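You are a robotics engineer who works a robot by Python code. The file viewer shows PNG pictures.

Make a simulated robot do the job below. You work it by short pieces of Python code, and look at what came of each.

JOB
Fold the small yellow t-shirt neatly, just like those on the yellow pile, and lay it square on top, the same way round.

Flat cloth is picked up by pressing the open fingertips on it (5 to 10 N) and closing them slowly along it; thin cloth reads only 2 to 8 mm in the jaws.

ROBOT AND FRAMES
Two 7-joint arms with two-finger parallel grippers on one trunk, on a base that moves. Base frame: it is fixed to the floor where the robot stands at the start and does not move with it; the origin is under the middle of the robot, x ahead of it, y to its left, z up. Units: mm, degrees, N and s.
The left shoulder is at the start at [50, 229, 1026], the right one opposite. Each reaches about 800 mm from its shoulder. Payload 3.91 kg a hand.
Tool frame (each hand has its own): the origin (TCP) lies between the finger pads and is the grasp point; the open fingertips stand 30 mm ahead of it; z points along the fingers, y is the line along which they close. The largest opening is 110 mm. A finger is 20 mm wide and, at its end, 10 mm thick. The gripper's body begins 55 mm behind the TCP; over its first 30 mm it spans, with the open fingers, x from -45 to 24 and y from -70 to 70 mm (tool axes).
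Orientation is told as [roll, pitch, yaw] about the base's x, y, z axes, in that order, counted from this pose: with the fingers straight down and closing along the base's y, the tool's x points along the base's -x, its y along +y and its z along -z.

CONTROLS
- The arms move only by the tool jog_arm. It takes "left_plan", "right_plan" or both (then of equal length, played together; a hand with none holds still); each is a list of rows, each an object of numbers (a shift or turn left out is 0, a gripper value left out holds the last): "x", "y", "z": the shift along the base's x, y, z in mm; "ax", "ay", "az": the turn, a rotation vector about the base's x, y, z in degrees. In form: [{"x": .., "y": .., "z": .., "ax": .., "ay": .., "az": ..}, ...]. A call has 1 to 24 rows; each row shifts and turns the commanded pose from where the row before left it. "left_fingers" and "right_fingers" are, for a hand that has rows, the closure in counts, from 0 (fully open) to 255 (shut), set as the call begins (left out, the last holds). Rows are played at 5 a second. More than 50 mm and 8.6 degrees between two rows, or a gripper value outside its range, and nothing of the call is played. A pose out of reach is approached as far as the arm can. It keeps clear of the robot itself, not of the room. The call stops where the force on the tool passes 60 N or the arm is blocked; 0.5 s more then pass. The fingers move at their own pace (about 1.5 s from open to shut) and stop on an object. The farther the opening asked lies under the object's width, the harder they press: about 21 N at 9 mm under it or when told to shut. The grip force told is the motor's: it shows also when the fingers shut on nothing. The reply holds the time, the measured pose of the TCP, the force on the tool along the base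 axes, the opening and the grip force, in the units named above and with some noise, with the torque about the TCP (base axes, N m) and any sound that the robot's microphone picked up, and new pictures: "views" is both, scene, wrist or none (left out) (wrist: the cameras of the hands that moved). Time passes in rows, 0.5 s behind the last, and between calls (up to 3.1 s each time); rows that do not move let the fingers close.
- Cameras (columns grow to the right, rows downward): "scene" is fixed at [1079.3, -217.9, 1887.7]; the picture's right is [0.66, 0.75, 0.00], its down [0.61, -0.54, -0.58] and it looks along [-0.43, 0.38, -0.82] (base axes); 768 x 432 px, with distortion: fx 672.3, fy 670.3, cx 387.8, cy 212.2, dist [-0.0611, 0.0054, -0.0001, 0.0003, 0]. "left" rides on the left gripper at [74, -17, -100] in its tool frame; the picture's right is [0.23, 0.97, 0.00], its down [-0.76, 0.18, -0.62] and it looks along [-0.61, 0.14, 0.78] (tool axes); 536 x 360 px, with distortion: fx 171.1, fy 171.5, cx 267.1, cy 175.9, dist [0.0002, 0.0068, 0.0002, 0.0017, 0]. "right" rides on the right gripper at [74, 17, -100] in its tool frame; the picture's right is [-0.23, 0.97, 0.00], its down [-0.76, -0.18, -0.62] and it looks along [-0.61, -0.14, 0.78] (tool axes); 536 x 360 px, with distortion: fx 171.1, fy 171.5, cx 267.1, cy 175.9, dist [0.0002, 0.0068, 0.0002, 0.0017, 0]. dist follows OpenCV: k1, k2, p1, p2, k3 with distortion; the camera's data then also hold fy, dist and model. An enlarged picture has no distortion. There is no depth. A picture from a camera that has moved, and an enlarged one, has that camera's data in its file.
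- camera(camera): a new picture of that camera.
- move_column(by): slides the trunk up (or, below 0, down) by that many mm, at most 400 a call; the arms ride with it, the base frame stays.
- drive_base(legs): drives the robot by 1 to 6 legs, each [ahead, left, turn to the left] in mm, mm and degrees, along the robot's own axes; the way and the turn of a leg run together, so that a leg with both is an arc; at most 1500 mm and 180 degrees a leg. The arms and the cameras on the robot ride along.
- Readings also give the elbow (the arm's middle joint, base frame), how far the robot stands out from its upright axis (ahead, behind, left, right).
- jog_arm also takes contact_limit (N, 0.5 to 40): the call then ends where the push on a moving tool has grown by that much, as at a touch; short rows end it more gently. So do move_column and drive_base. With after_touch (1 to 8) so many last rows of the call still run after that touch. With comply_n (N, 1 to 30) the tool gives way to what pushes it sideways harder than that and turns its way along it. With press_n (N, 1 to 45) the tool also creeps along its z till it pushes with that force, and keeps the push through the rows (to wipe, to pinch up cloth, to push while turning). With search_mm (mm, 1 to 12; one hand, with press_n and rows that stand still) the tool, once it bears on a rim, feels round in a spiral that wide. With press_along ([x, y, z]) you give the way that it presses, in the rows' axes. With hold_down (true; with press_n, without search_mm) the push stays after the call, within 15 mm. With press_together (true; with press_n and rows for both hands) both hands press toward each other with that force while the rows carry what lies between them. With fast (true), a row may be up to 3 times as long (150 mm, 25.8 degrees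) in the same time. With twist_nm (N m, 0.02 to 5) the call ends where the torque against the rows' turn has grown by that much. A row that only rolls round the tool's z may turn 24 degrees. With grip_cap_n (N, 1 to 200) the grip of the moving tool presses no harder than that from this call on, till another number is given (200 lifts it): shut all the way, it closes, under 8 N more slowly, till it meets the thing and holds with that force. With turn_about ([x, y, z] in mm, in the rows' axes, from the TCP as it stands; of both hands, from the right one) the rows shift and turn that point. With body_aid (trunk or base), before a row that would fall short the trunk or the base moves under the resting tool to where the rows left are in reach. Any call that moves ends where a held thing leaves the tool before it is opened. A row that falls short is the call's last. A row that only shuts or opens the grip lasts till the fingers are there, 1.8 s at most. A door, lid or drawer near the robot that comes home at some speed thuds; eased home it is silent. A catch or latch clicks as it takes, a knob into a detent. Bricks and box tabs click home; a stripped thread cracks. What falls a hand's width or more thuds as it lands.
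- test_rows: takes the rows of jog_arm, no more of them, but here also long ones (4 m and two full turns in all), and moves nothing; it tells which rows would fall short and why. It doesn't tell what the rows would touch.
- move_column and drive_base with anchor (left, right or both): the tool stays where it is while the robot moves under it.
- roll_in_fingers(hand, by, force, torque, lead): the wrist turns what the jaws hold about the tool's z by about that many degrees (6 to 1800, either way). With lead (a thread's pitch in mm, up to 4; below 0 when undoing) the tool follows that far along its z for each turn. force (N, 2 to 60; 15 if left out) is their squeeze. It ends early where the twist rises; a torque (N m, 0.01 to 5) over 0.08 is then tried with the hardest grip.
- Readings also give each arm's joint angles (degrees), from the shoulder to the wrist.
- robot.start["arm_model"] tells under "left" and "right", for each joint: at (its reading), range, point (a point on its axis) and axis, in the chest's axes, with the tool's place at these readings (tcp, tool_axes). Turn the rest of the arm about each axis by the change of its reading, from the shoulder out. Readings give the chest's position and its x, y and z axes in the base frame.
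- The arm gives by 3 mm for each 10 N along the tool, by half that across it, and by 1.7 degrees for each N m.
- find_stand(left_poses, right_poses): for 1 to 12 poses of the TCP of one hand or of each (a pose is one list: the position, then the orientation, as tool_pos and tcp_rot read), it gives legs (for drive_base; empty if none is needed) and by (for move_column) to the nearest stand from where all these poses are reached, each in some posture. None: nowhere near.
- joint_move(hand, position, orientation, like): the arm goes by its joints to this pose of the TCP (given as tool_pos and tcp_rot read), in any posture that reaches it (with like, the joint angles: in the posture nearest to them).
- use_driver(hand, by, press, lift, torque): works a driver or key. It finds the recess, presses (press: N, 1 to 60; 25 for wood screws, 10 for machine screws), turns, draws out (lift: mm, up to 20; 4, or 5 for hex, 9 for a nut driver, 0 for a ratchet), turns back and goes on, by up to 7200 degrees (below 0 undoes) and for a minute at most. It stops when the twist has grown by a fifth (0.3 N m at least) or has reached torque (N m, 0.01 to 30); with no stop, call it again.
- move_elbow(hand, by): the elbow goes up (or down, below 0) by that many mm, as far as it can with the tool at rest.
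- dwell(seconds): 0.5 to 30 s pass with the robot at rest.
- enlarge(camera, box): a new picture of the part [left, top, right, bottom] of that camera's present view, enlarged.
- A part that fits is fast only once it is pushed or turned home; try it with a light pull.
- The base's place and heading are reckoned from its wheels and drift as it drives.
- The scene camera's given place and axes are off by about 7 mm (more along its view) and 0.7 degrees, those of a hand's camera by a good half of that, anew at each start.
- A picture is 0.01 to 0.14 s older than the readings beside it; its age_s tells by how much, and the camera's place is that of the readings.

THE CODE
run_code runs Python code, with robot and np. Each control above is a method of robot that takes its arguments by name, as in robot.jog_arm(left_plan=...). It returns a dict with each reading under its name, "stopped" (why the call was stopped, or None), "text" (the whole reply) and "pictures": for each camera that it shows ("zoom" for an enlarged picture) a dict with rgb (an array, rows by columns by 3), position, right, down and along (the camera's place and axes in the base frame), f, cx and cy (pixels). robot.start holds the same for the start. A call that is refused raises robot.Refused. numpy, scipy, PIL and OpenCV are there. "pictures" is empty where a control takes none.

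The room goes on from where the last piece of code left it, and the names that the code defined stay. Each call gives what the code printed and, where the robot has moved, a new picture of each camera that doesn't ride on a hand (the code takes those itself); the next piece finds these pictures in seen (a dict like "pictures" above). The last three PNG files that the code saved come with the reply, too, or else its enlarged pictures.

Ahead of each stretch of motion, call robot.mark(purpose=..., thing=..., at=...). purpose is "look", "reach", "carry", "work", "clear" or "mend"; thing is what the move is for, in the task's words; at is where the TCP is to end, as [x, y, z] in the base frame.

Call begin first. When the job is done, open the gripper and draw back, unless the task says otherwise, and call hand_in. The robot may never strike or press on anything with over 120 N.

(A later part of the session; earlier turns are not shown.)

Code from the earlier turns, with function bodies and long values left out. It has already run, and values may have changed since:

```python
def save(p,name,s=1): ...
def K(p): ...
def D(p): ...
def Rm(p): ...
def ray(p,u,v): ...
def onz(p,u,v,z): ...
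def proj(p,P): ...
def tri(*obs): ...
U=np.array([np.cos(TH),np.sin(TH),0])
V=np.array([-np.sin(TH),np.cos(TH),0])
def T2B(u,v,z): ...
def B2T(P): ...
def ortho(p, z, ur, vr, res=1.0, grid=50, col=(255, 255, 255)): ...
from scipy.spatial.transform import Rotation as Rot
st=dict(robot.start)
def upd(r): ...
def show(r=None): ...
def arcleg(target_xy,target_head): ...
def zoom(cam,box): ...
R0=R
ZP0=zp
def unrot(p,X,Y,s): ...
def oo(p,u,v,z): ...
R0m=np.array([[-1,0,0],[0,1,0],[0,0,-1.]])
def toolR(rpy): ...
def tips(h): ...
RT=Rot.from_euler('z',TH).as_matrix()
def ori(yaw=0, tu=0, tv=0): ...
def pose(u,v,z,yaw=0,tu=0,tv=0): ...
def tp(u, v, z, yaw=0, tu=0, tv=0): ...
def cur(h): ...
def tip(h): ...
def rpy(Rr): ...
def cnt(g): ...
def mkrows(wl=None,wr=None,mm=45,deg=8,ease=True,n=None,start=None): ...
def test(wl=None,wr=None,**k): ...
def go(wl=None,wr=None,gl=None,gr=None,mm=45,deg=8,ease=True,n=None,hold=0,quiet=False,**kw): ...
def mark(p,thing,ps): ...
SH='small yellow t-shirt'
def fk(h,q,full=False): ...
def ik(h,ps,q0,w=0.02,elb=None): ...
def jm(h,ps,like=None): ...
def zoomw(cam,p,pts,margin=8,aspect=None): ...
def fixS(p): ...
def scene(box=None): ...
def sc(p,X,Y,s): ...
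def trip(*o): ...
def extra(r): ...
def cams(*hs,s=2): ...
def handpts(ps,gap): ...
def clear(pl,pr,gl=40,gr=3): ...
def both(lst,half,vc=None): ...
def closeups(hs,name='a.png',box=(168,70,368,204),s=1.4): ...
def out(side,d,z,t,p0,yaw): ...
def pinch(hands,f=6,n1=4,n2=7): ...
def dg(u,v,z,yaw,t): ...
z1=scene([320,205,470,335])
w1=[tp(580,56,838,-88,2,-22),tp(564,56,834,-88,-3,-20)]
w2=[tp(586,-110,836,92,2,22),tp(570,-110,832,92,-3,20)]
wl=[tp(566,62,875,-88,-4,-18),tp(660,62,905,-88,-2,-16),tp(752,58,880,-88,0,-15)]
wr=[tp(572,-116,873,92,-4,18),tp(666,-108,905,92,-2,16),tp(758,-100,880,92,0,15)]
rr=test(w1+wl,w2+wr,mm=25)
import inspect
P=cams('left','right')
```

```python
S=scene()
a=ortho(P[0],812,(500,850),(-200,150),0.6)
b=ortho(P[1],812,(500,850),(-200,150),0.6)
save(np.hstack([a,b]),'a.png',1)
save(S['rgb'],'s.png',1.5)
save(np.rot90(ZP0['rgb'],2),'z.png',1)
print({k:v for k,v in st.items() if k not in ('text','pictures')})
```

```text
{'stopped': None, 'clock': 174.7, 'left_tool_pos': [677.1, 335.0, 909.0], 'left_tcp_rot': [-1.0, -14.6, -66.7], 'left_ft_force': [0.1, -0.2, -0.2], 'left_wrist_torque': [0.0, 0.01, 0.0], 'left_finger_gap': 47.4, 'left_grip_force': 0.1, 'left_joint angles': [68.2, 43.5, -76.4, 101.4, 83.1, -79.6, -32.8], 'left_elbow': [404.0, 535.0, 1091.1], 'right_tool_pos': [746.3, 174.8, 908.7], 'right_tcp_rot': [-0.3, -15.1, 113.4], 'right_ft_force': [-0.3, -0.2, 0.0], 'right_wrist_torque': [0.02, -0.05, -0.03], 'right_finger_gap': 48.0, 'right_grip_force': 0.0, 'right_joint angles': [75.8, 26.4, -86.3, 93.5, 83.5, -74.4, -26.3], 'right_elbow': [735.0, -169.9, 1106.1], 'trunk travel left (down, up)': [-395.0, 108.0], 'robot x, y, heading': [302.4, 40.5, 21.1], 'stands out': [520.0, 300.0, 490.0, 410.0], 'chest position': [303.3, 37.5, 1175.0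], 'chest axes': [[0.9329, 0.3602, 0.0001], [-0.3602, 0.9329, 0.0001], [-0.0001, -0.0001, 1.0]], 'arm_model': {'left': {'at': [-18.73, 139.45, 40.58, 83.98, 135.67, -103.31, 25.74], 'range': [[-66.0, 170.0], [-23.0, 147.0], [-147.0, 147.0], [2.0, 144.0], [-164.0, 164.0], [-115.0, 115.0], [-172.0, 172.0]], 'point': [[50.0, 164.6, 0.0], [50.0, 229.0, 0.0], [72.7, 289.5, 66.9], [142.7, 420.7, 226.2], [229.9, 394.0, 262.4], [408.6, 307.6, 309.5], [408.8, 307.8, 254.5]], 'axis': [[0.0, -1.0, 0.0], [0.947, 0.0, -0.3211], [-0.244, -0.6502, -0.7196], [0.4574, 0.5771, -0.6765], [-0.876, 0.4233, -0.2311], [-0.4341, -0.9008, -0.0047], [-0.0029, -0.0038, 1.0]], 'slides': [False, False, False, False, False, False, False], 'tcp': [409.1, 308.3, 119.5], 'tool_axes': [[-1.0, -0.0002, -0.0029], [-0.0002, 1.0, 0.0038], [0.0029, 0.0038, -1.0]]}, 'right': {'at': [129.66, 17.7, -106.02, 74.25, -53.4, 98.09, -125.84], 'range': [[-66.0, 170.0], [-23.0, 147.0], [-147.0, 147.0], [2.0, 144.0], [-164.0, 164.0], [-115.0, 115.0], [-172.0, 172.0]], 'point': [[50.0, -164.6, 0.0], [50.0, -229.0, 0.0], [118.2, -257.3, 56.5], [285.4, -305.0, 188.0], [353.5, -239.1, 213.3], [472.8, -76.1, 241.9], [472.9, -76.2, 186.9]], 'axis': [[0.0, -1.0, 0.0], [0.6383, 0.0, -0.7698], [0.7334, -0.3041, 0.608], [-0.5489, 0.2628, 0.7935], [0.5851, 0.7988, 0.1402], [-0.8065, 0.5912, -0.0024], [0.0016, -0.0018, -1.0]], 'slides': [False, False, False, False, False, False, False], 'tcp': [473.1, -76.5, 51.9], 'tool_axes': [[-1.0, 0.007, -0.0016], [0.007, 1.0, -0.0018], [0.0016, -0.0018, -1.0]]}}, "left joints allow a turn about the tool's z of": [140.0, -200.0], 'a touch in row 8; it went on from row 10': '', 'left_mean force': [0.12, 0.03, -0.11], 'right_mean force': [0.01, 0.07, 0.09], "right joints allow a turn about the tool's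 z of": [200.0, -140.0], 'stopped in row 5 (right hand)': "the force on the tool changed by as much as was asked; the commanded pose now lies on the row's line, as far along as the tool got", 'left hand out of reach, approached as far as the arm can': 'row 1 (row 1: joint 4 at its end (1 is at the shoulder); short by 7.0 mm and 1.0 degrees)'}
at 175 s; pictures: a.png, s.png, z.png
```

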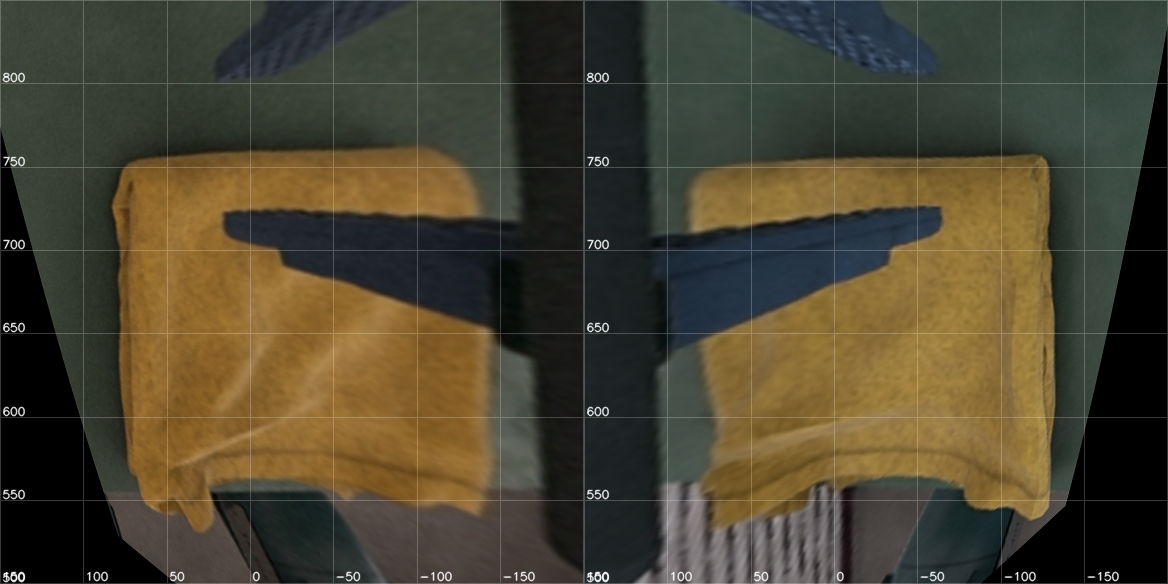

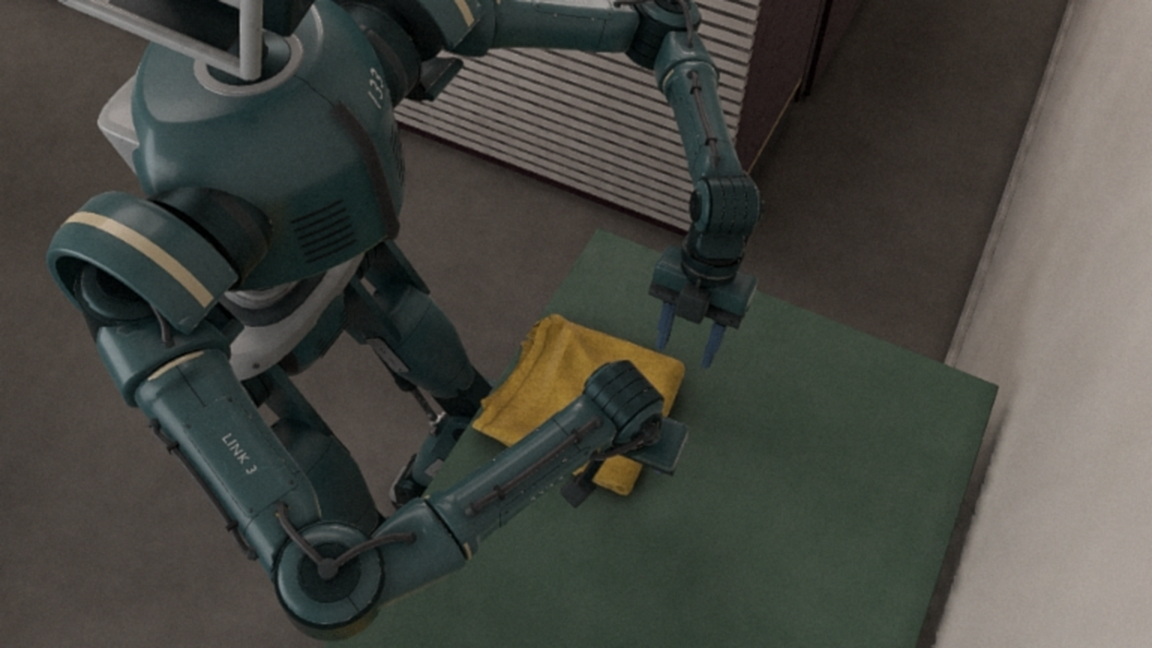

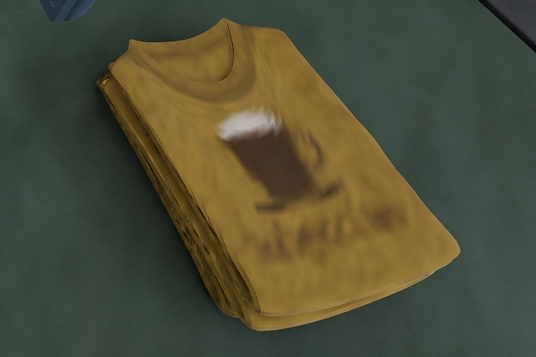

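```python
import re
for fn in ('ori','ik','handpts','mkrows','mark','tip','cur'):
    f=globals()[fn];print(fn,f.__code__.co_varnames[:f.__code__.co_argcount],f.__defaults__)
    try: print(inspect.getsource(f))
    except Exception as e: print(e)
for t in (15,10,6,0):
    print(t,clear(tp(752,54,805,-88.5,0,-t),tp(756,-104,805,91.5,0,t),48,48))
```

```text
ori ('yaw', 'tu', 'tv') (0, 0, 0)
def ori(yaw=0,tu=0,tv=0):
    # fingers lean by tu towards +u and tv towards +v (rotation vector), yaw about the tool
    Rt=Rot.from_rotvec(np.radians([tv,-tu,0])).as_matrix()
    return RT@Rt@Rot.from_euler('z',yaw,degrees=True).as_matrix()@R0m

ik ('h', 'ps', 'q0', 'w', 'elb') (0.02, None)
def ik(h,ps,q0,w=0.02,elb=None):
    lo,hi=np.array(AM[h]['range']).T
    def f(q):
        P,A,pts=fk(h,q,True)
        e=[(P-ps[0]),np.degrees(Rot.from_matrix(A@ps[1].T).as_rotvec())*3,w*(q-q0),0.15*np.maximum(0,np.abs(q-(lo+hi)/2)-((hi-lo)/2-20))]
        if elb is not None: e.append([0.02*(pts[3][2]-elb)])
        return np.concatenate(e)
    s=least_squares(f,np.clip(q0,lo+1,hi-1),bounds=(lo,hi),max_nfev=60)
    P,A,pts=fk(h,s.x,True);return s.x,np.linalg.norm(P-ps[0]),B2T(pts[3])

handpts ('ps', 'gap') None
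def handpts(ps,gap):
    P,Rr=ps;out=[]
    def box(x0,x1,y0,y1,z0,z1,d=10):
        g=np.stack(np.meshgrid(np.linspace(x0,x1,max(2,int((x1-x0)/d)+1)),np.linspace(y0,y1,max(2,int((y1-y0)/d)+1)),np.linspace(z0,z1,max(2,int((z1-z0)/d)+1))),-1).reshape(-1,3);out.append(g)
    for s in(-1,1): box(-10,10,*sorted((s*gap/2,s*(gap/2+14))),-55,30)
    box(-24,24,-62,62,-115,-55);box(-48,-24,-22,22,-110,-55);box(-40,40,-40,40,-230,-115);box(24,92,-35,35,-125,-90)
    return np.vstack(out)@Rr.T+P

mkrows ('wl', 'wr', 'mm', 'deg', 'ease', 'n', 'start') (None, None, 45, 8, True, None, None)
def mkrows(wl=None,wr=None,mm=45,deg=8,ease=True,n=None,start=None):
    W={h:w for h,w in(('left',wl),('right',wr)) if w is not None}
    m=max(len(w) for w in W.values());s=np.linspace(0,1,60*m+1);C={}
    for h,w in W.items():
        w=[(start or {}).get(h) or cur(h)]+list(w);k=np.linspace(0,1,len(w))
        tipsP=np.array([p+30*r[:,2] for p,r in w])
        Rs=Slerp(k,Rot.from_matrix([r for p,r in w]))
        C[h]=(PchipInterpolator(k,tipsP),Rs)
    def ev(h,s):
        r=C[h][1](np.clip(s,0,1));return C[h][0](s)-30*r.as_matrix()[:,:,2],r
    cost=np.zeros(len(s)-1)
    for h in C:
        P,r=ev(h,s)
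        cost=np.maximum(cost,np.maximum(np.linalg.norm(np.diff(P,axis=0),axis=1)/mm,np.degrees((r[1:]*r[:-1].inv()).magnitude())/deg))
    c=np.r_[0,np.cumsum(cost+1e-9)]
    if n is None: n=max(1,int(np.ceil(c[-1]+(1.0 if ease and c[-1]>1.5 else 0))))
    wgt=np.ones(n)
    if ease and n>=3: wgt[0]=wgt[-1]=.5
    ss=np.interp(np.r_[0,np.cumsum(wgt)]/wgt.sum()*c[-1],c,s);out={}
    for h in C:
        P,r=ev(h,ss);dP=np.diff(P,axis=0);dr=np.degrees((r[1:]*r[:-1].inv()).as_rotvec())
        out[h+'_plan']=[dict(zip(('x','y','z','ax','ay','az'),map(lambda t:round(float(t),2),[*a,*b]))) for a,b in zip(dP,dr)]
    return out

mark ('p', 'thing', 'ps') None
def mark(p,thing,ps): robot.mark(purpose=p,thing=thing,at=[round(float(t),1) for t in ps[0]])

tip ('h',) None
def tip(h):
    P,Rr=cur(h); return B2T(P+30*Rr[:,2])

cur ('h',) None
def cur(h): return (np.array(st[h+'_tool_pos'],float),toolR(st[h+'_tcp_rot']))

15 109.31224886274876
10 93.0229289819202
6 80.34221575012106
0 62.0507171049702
at 175 s; pictures: none, as the robot has not moved
```

```python
def tr(u,v,z,yaw,tu,tv):
    Rr=RT@Rot.from_euler('y',-tu,degrees=True).as_matrix()@Rot.from_euler('x',tv,degrees=True).as_matrix()@Rot.from_euler('z',yaw,degrees=True).as_matrix()@R0m
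    return (T2B(u,v,z)-30*Rr[:,2],Rr)
print(np.abs(tr(700,0,900,-88,0,-15)[1]-tp(700,0,900,-88,0,-15)[1]).max(),np.abs(tr(700,0,900,-88,20,0)[1]-tp(700,0,900,-88,20,0)[1]).max())
for tv in (8,12):
  for vc in (-78,-128):
    print('tv',tv,'vc',vc)
    qL=np.array(st['left_joint angles']);qR=np.array(st['right_joint angles'])
    for (u,z,tu,c) in [(752,805,0,-25),(735,950,5,-25),(760,1085,8,-25),(880,1070,12,vc),(850,1010,22,vc),(790,950,35,vc),(730,900,48,vc),(676,862,60,vc),(630,900,60,vc),(620,1000,40,vc)]:
        qL,eL,elL=ik('left',tr(u,c+79,z,-90,tu,-tv),qL);qR,eR,elR=ik('right',tr(u,c-79,z,90,tu,tv),qR)
        print((u,z,tu),qL.round(),round(eL,1),elL.round(),'|',qR.round(),round(eR,1),elR.round())
```

```text
0.0 0.0
tv 8 vc -78
(752, 805, 0) [ 64.  38. -83.  96.  73. -77. -33.] 0.0 [ 580.  327. 1065.] | [ 71.  22. -93.  88.  76. -73. -22.] 0.0 [ 625. -401. 1080.]
(735, 950, 5) [ 77.  43. -75. 112.  82. -89. -23.] 0.0 [ 582.  350. 1125.] | [ 85.  26. -85. 104.  83. -85. -13.] 0.0 [ 632. -423. 1150.]
(760, 1085, 8) [ 98.  40. -77. 104.  97. -96. -26.] 0.0 [ 594.  338. 1214.] | [ 98.  23. -77.  96.  94. -95. -17.] 0.0 [ 635. -408. 1220.]
(880, 1070, 12) [ 97.  22. -81.  73.  89. -89. -39.] 0.0 [ 640.  250. 1215.] | [ 97.  22. -80.  73.  88. -90. -40.] 0.0 [ 638. -403. 1212.]
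(850, 1010, 22) [ 91.  31. -84.  95.  75. -79. -26.] 0.0 [ 624.  294. 1181.] | [ 90.  31. -83.  95.  74. -80. -27.] 0.0 [ 621. -447. 1177.]
(790, 950, 35) [ 81.  38. -90. 119.  48. -77.  -6.] 0.0 [ 603.  326. 1136.] | [ 80.  38. -88. 119.  48. -77.  -8.] 0.0 [ 598. -481. 1132.]
(730, 900, 48) [  69.   38. -100.  132.   14.  -84.    8.] 0.0 [ 585.  330. 1081.] | [ 68.  39. -98. 132.  14. -83.   7.] 0.0 [ 577. -486. 1077.]
(676, 862, 60) [  58.   35. -113.  134.  -17.  -94.   16.] 0.0 [ 568.  316. 1028.] | [  56.   37. -112.  134.  -18.  -92.   15.] 0.0 [ 557. -475. 1025.]
(630, 900, 60) [ 32.  37. -92. 144. -29. -98.  -7.] 0.1 [485. 324. 955.] | [ 33.  38. -93. 144. -29. -97.  -5.] 1.5 [ 485. -480.  960.]
(620, 1000, 40) [100.  25. -96. 144.  62. -96.  28.] 23.6 [ 632.  267. 1222.] | [  -0.  -23.  -43.  144.  -46. -115.  -87.] 31.9 [ 360. -171.  895.]
tv 8 vc -128
(752, 805, 0) [ 64.  38. -83.  96.  73. -77. -33.] 0.0 [ 580.  327. 1065.] | [ 71.  22. -93.  88.  76. -73. -22.] 0.0 [ 625. -401. 1080.]
(735, 950, 5) [ 77.  43. -75. 112.  82. -89. -23.] 0.0 [ 582.  350. 1125.] | [ 85.  26. -85. 104.  83. -85. -13.] 0.0 [ 632. -423. 1150.]
(760, 1085, 8) [ 98.  40. -77. 104.  97. -96. -26.] 0.0 [ 594.  338. 1214.] | [ 98.  23. -77.  96.  94. -95. -17.] 0.0 [ 635. -408. 1220.]
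(880, 1070, 12) [ 98.  14. -82.  68.  88. -89. -37.] 0.0 [ 649.  210. 1219.] | [ 96.  29. -79.  76.  89. -90. -44.] 0.0 [ 624. -438. 1208.]
(850, 1010, 22) [ 92.  22. -86.  91.  74. -79. -22.] 0.0 [ 641.  253. 1186.] | [ 89.  39. -82.  98.  76. -79. -32.] 0.0 [ 599. -483. 1172.]
(790, 950, 35) [ 83.  28. -92. 114.  48. -78.  -1.] 0.0 [ 629.  280. 1142.] | [ 78.  48. -86. 122.  49. -73. -14.] 0.0 [ 564. -521. 1130.]
(730, 900, 48) [  74.   27. -103.  127.   17.  -88.   14.] 0.0 [ 620.  274. 1090.] | [ 63.  51. -94. 136.  12. -76.   1.] 0.1 [ 532. -534. 1080.]
(676, 862, 60) [  52.   26. -106.  128.  -17.  -97.   10.] 0.0 [570. 270. 993.] | [  49.   50. -105.  138.  -24.  -82.   10.] 0.1 [ 502. -532. 1032.]
(630, 900, 60) [ 21.  24. -83. 138. -35. -98. -18.] 0.1 [454. 263. 905.] | [ 34.  49. -97. 144. -35. -90.   1.] 16.6 [ 463. -527.  993.]
(620, 1000, 40) [  -1.  -23.  -50.  144.  -44. -115.  -80.] 6.9 [353.  18. 895.] | [ 89.  41. -84. 144.  65. -98.   8.] 38.8 [ 591. -494. 1171.]
tv 12 vc -78
(752, 805, 0) [ 63.  40. -81.  96.  75. -73. -35.] 0.0 [ 572.  337. 1063.] | [ 70.  24. -91.  89.  77. -70. -24.] 0.0 [ 619. -414. 1075.]
(735, 950, 5) [ 75.  45. -74. 112.  83. -86. -26.] 0.0 [ 573.  360. 1121.] | [ 83.  28. -84. 105.  83. -81. -14.] 0.0 [ 625. -436. 1144.]
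(760, 1085, 8) [ 93.  42. -71. 104.  96. -95. -27.] 0.0 [ 591.  345. 1195.] | [ 96.  25. -76.  98.  94. -92. -18.] 0.0 [ 631. -420. 1212.]
(880, 1070, 12) [ 94.  24. -76.  74.  88. -89. -40.] 0.0 [ 638.  259. 1199.] | [ 95.  24. -78.  74.  89. -88. -41.] 0.0 [ 635. -414. 1204.]
(850, 1010, 22) [ 86.  33. -79.  96.  74. -79. -29.] 0.0 [ 619.  303. 1162.] | [ 88.  33. -81.  96.  75. -77. -29.] 0.0 [ 616. -458. 1168.]
(790, 950, 35) [ 76.  40. -84. 120.  47. -74. -11.] 0.0 [ 590.  337. 1116.] | [ 77.  41. -85. 120.  48. -73. -11.] 0.0 [ 587. -493. 1121.]
(730, 900, 48) [ 62.  42. -93. 133.  12. -78.   2.] 0.0 [ 562.  347. 1062.] | [ 63.  43. -94. 133.  12. -77.   3.] 0.0 [ 559. -502. 1066.]
(676, 862, 60) [  50.   41. -105.  135.  -22.  -85.   10.] 0.1 [ 533.  341. 1012.] | [  51.   42. -106.  135.  -22.  -84.   10.] 0.1 [ 530. -497. 1016.]
(630, 900, 60) [  43.   39. -103.  144.  -27.  -96.    3.] 4.3 [517. 334. 988.] | [  44.   40. -104.  144.  -27.  -95.    4.] 5.5 [ 515. -490.  992.]
(620, 1000, 40) [ 94.  30. -91. 144.  60. -95.  21.] 28.6 [ 626.  289. 1195.] | [ 90.  31. -88. 144.  59. -98.  17.] 29.8 [ 621. -448. 1176.]
tv 12 vc -128
(752, 805, 0) [ 63.  40. -81.  96.  75. -73. -35.] 0.0 [ 572.  337. 1063.] | [ 70.  24. -91.  89.  77. -70. -24.] 0.0 [ 619. -414. 1075.]
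(735, 950, 5) [ 75.  45. -74. 112.  83. -86. -26.] 0.0 [ 573.  360. 1121.] | [ 83.  28. -84. 105.  83. -81. -14.] 0.0 [ 625. -436. 1144.]
(760, 1085, 8) [ 93.  42. -71. 104.  96. -95. -27.] 0.0 [ 591.  345. 1195.] | [ 96.  25. -76.  98.  94. -92. -18.] 0.0 [ 631. -420. 1212.]
(880, 1070, 12) [ 95.  16. -77.  70.  87. -88. -37.] 0.0 [ 649.  220. 1204.] | [ 94.  31. -77.  77.  90. -89. -45.] 0.0 [ 620. -447. 1200.]
(850, 1010, 22) [ 88.  25. -81.  92.  73. -79. -24.] 0.0 [ 637.  264. 1167.] | [ 87.  41. -79.  99.  77. -77. -34.] 0.0 [ 593. -492. 1164.]
(790, 950, 35) [ 78.  31. -87. 116.  46. -77.  -6.] 0.0 [ 619.  294. 1120.] | [ 75.  50. -83. 122.  50. -69. -17.] 0.0 [ 552. -531. 1122.]
(730, 900, 48) [ 67.  31. -97. 128.  14. -83.   8.] 0.0 [ 601.  295. 1066.] | [ 59.  55. -89. 136.  12. -70.  -2.] 0.1 [ 512. -546. 1074.]
(676, 862, 60) [  57.   27. -111.  130.  -16.  -93.   16.] 0.0 [ 582.  279. 1016.] | [ 43.  55. -99. 138. -26. -73.   8.] 0.1 [ 476. -547. 1031.]
(630, 900, 60) [ 33.  29. -92. 139. -28. -98.  -8.] 0.1 [500. 284. 938.] | [ 28.  54. -91. 144. -37. -78.   2.] 18.6 [ 437. -546. 1002.]
(620, 1000, 40) [ 96.  19. -95. 144.  54. -97.  31.] 10.6 [ 645.  237. 1203.] | [ 76.  46. -71. 144.  65. -97.  -3.] 41.6 [ 568. -515. 1125.]
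at 175 s; pictures: none, as the robot has not moved
```

```python
pL=tp(751,54,811,-88,0,-10);pR=tp(754,-104,809,92,0,10)
r=test([pL],[pR])
if 'every row' in r['text']:
    mark('reach',SH,pR)
    go([pL],[pR],mm=25)
    ok=pinch(['left','right'],f=7);print(ok)
    P=cams('left','right');closeups(['left','right'])
```

```text
3 rows: every row is in reach
["left joints allow a turn about the tool's z of: [140.0, -210.0]", "right joints allow a turn about the tool's z of: [240.0, -140.0]"]
stopped: None t 175.9 {}
left T [750.9  58.9 841.4] rot [0.0, -10.1, -66.5] F [0.3, -0.1, 1.7] gap 47.4 gf 0.2 elb [ 575.  334. 1064.] q [ 63.  39. -81.  97.  74. -76. -31.]
right T [ 754.  -108.6  839.4] rot [-0.7, -9.9, 113.2] F [-0.1, 0.2, 1.1] gap 48.0 gf 0.1 elb [ 623. -407. 1078.] q [ 71.  23. -91.  89.  76. -72. -25.]
press None [('left', array([751.3,  53.2, 810.1]), [1.0, 0.5, 5.7]), ('right', array([ 753.9, -103.4,  805.8]), [0.5, 0.2, 6.0])]
close None [('left', array([751. ,  52.7, 810.5]), [0.1, -1.4, 7.3], 6.4, 21.3), ('right', array([ 753.6, -103.4,  805.7]), [-0.9, -0.1, 6.4], 5.3, 20.8)]
True
at 179 s; pictures: scene, l.png, r.png, a.png
```

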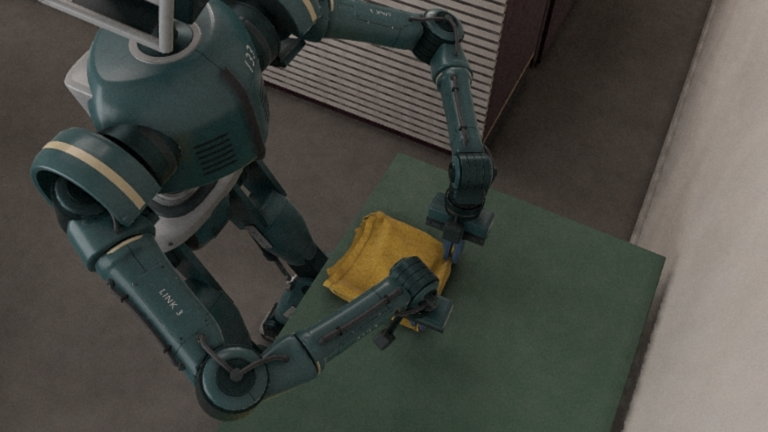

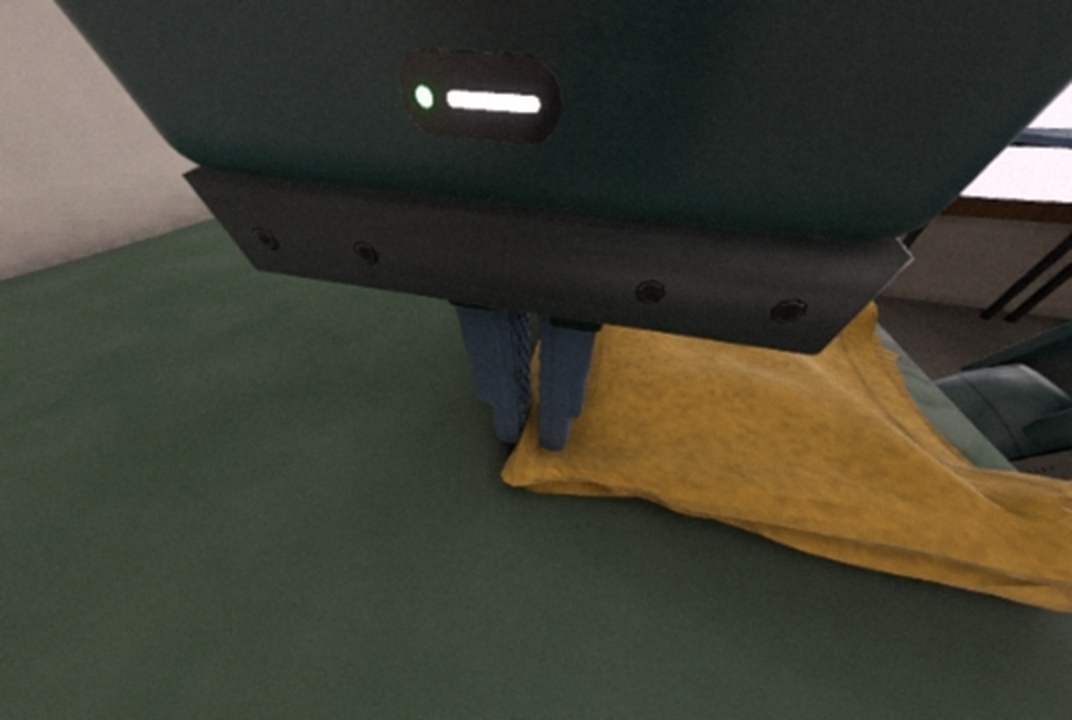

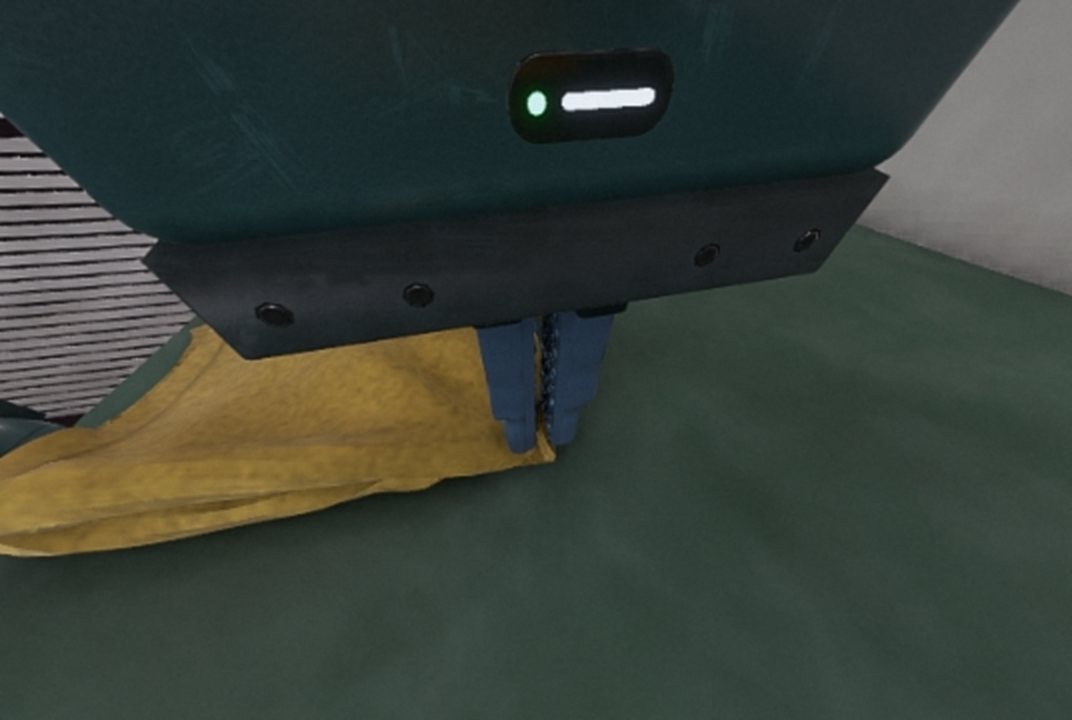

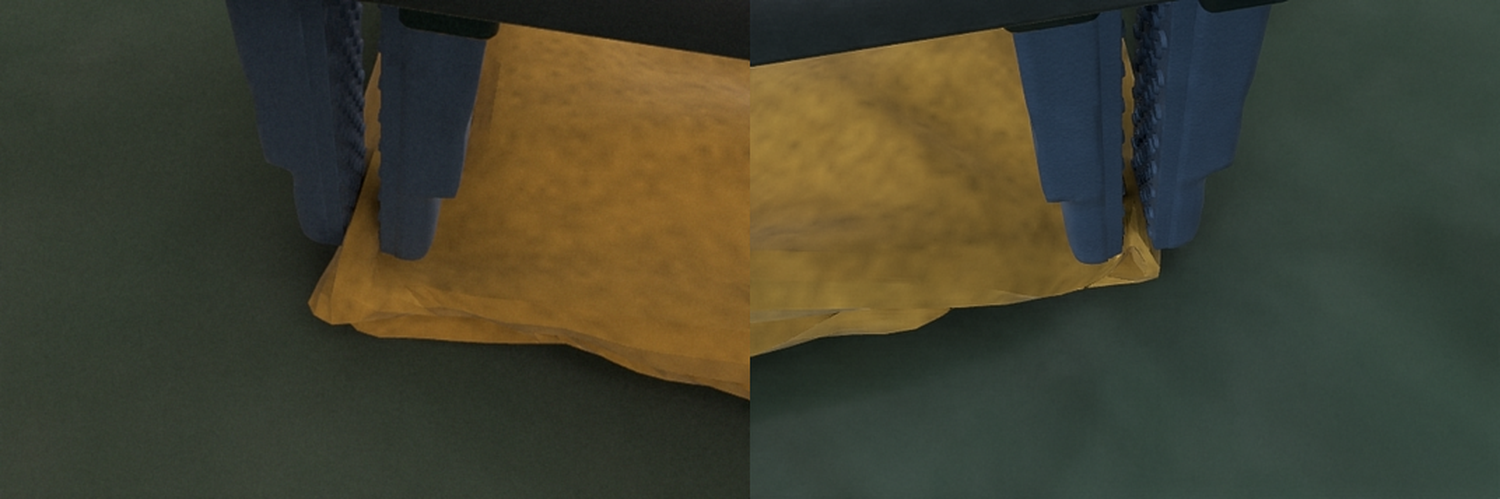

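```python
def pair(u,vc,z,tu,ang=0,sep=156,dz=2.5,tv=10):
    a=np.radians(ang);du=-np.sin(a)*sep/2;dv=np.cos(a)*sep/2
    Rz=Rot.from_euler('z',ang,degrees=True).as_matrix()
    out=[]
    for s,yaw in ((1,-90),(-1,90)):
        Rr=Rz@tr(0,0,0,yaw,tu,-s*tv)[1]
        out.append((T2B(u+s*du,vc+s*dv,z+s*dz/2)-30*Rr[:,2],Rr))
    return out
w=[pair(748,-25.3,850,0,1.2),pair(738,-25.3,910,2,0.8)]
r=test([x[0] for x in w],[x[1] for x in w])
if 'every row' in r['text']:
    mark('carry',SH,w[-1][1])
    go([x[0] for x in w],[x[1] for x in w],mm=20)
    P=cams('left','right');save(zoom('scene',(290,170,530,340))['rgb'],'a.png',1.5)
```

```text
4 rows: every row is in reach
["left joints allow a turn about the tool's z of: [140.0, -200.0]", "right joints allow a turn about the tool's z of: [190.0, -150.0]"]
stopped: None t 181.2 {}
left T [735.7  58.9 938.2] rot [2.2, -9.9, -67.9] F [0.4, -0.5, -0.6] gap 5.9 gf 20.6 elb [ 576.  349. 1101.] q [ 71.  43. -75. 108.  79. -86. -26.]
right T [ 738.  -108.   935.5] rot [-2.0, -9.4, 112.4] F [-0.1, 0.4, -0.1] gap 5.2 gf 21.0 elb [ 628. -422. 1119.] q [ 78.  26. -85. 100.  81. -82. -18.]
at 181 s; pictures: scene, l.png, r.png, a.png
```

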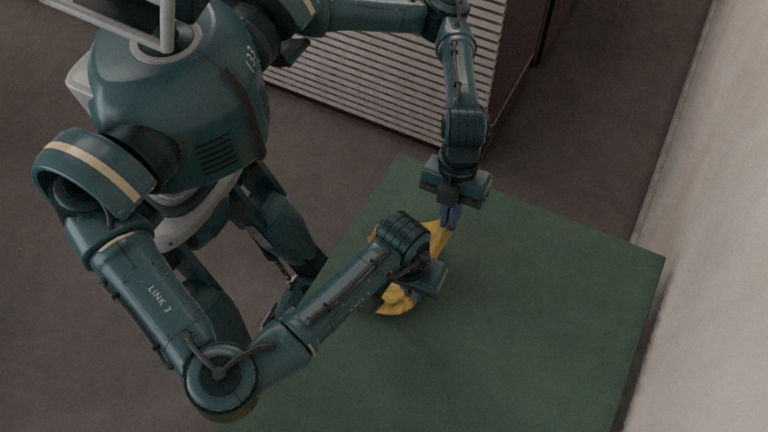

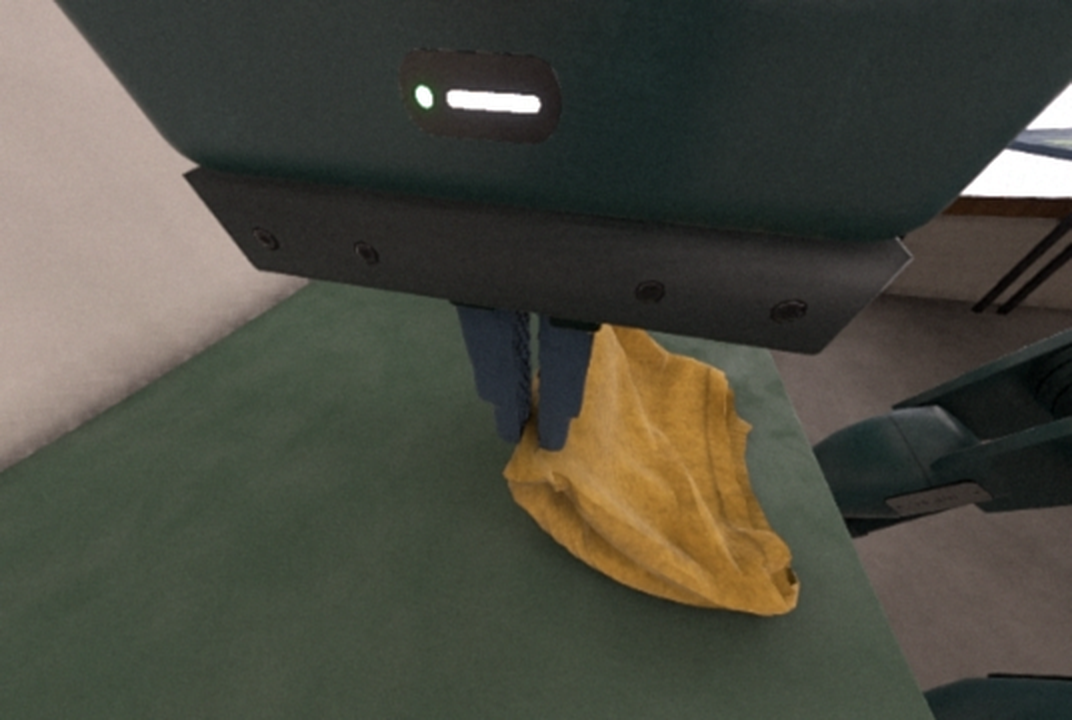

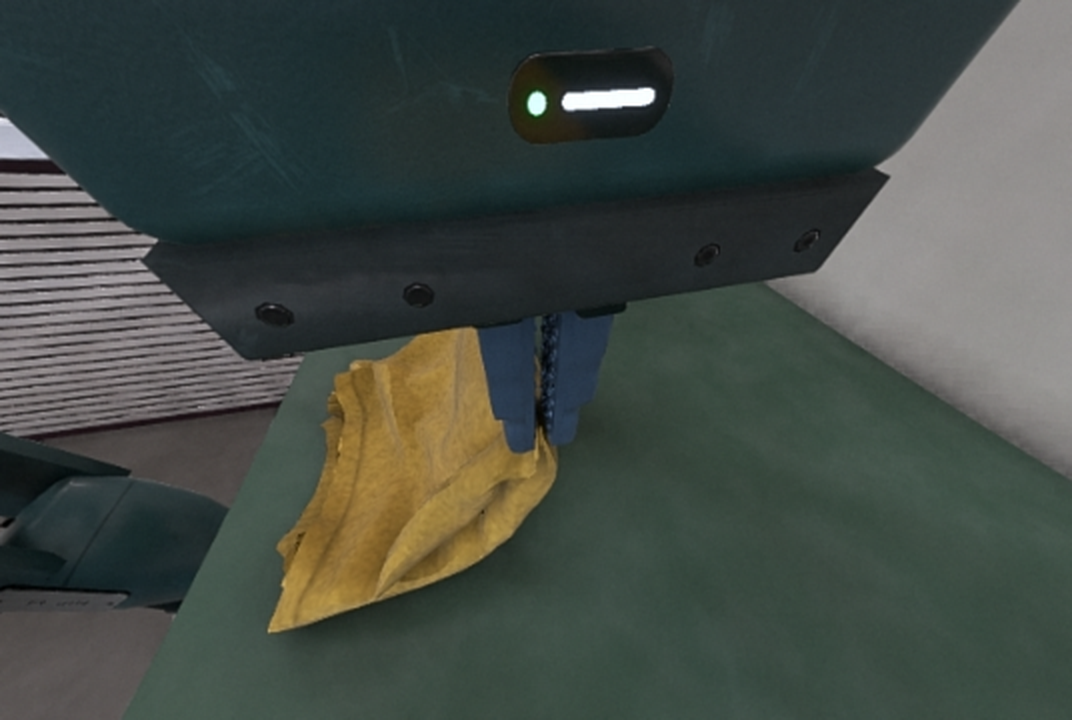

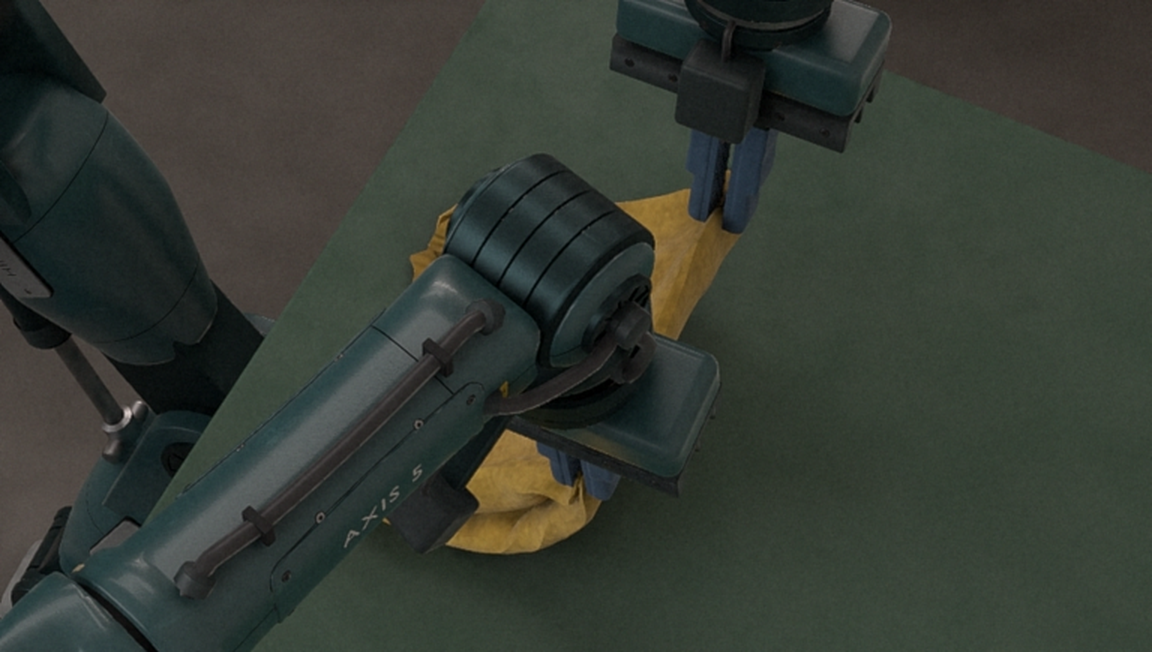

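```python
w=[pair(738,-25.3,1000,4,0.4),pair(765,-25.3,1090,8,0)]
r=test([x[0] for x in w],[x[1] for x in w])
if 'every row' in r['text']:
    mark('carry',SH,w[-1][1])
    go([x[0] for x in w],[x[1] for x in w],mm=20)
    P=cams('left','right');save(zoom('scene',(290,150,530,320))['rgb'],'a.png',1.5)
```

```text
6 rows: every row is in reach
["left joints allow a turn about the tool's z of: [140.0, -200.0]", "right joints allow a turn about the tool's z of: [190.0, -150.0]"]
stopped: None t 184.1 {}
left T [ 760.7   57.9 1119.8] rot [7.8, -9.7, -70.1] F [0.4, -0.9, -0.6] gap 5.8 gf 20.5 elb [ 602.  330. 1183.] q [  90.   38.  -66.  102.   93. -102.  -27.]
right T [ 761.3 -109.3 1117.3] rot [-8.3, -10.3, 112.8] F [-0.2, 0.3, -0.5] gap 5.2 gf 20.8 elb [ 634. -413. 1213.] q [ 97.  24. -75.  95.  93. -94. -18.]
at 185 s; pictures: scene, l.png, r.png, a.png
```

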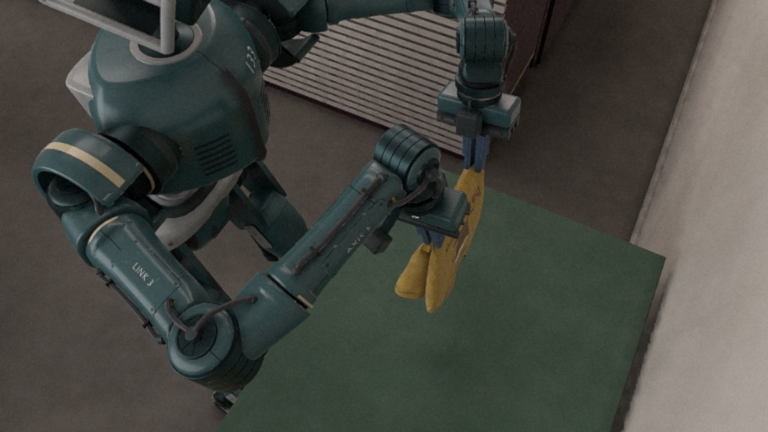

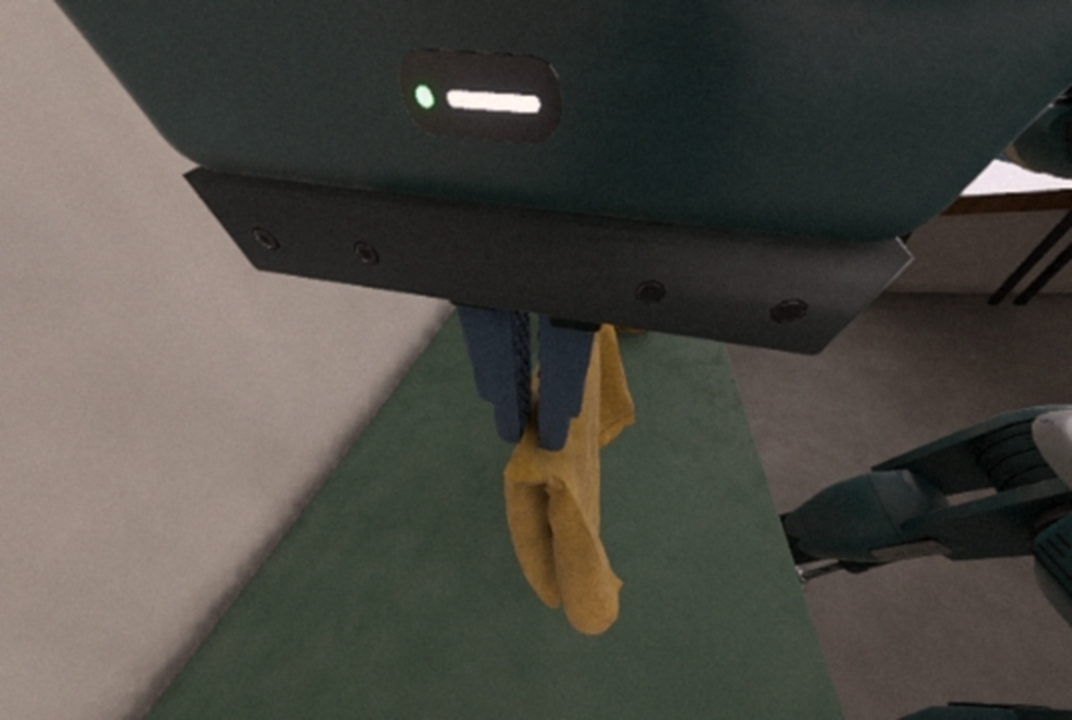

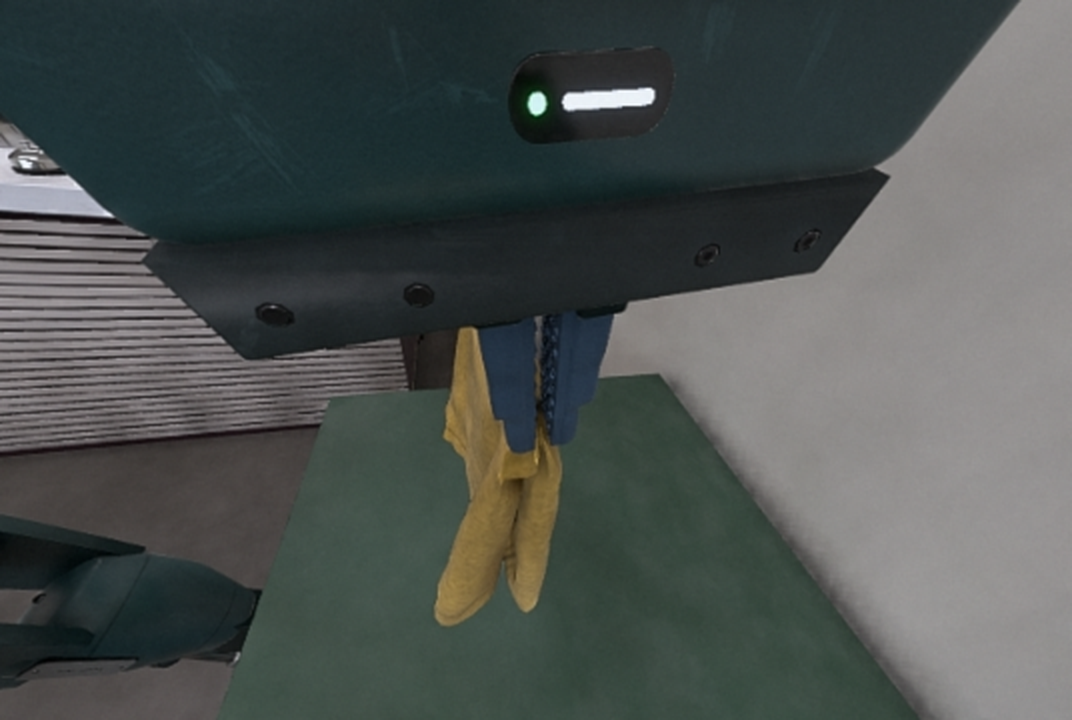

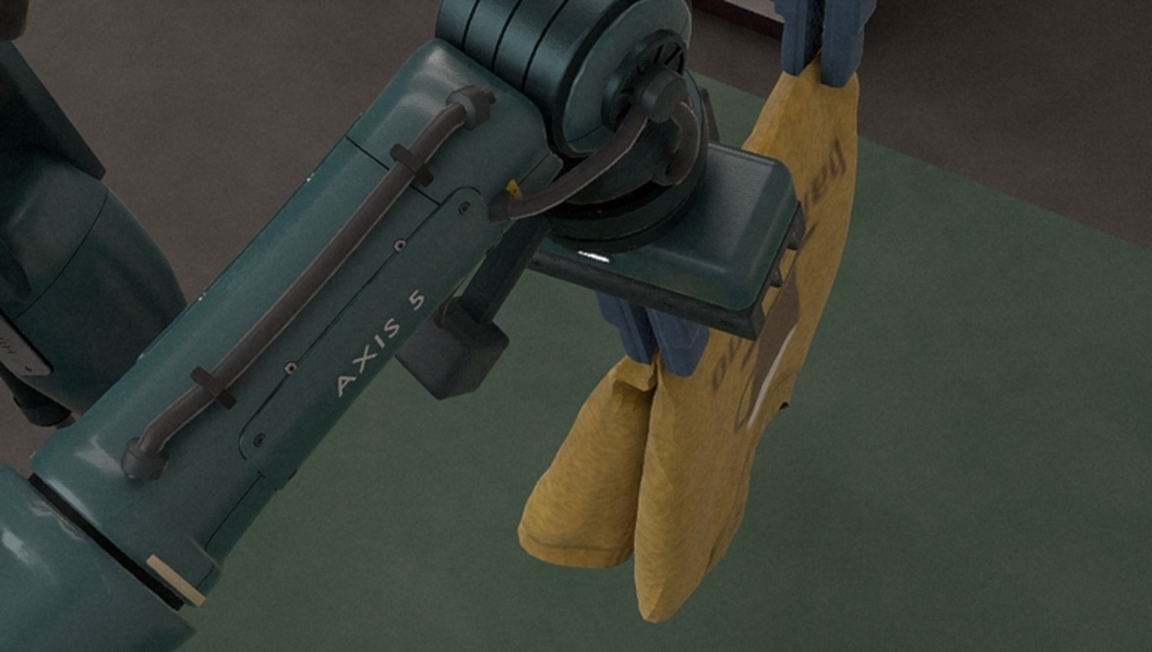

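```python
names=[]
for k,v in list(globals().items()):
    if isinstance(v,dict) and 'rgb' in v and 'position' in v: names.append((k,v))
    elif isinstance(v,(list,tuple)) and len(v) and all(isinstance(x,dict) and 'rgb' in x for x in v):
        for i,x in enumerate(v): names.append((f'{k}[{i}]',x))
for k,v in names:
    al=np.array(v['along']);print(k,B2T(np.array(v['position'])).round(),np.round([al@U,al@V,al[2]],2),round(v['f']))
print(list(robot.start['pictures'].keys()))
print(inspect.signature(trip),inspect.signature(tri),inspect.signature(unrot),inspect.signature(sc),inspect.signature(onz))
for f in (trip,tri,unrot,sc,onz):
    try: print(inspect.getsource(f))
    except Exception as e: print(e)
```

```text
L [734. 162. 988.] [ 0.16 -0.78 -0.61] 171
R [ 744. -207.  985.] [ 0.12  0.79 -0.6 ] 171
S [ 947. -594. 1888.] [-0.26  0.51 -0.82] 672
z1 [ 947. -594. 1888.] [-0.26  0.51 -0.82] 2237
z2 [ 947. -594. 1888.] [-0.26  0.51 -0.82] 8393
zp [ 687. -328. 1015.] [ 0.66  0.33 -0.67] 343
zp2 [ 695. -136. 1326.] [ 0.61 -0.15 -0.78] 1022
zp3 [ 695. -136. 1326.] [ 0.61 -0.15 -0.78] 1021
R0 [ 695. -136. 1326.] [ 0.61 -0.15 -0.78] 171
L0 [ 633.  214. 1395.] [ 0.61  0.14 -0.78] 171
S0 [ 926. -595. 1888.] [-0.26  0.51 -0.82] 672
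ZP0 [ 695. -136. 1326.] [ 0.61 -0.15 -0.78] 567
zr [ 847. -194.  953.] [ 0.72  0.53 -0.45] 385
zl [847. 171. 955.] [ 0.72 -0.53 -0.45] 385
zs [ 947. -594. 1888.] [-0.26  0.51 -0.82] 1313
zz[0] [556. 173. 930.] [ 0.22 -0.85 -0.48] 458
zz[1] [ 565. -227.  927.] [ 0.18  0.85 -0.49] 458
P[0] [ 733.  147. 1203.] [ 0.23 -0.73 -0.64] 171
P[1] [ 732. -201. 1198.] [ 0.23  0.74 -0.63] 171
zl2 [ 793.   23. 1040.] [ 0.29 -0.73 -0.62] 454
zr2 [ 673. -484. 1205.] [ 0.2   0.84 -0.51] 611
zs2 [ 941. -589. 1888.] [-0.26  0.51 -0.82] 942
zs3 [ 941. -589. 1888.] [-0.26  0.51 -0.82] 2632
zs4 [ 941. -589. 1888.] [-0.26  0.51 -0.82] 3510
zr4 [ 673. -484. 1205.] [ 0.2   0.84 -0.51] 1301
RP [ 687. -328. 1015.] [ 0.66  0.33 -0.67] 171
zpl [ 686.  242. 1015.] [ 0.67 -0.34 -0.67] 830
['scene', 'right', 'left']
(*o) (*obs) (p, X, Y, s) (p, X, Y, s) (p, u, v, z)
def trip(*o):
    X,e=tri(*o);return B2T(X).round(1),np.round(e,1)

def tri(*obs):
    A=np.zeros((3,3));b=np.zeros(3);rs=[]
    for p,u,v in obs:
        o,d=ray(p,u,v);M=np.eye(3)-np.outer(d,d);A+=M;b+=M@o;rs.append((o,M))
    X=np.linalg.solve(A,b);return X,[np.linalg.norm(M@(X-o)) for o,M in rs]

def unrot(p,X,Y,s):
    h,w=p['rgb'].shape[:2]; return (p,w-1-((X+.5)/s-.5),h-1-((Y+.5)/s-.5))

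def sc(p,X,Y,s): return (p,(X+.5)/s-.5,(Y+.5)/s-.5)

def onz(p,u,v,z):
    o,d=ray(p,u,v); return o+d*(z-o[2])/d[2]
at 185 s; pictures: none, as the robot has not moved
```

```python
zS=scene((290,150,530,320))
print('collar-half right corner',trip(unrot(P[1],527,610,2),sc(zS,655,622,1.5)))
print('hem right corner',trip(unrot(P[1],440,625,2),sc(zS,525,552,1.5)))
print('hem left corner',trip(unrot(P[0],595,632,2),unrot(P[1],447,435,2)))
save(np.rot90(R0['rgb'],2),'a.png',2)
save(ortho(R0,801,(200,1200),(-1400,-200),1.2,100),'b.png',1)
save(np.rot90(robot.start['pictures']['right']['rgb'],2),'c.png',2)
```

```text
collar-half right corner (array([ 777.1, -118.7,  891.1]), array([6.5, 6.5]))
hem right corner (array([ 715.8, -122.3,  912.7]), array([6., 6.]))
hem left corner (array([725.8,  73.8, 866.7]), array([7.6, 7.6]))
at 185 s; pictures: a.png, b.png, c.png
```

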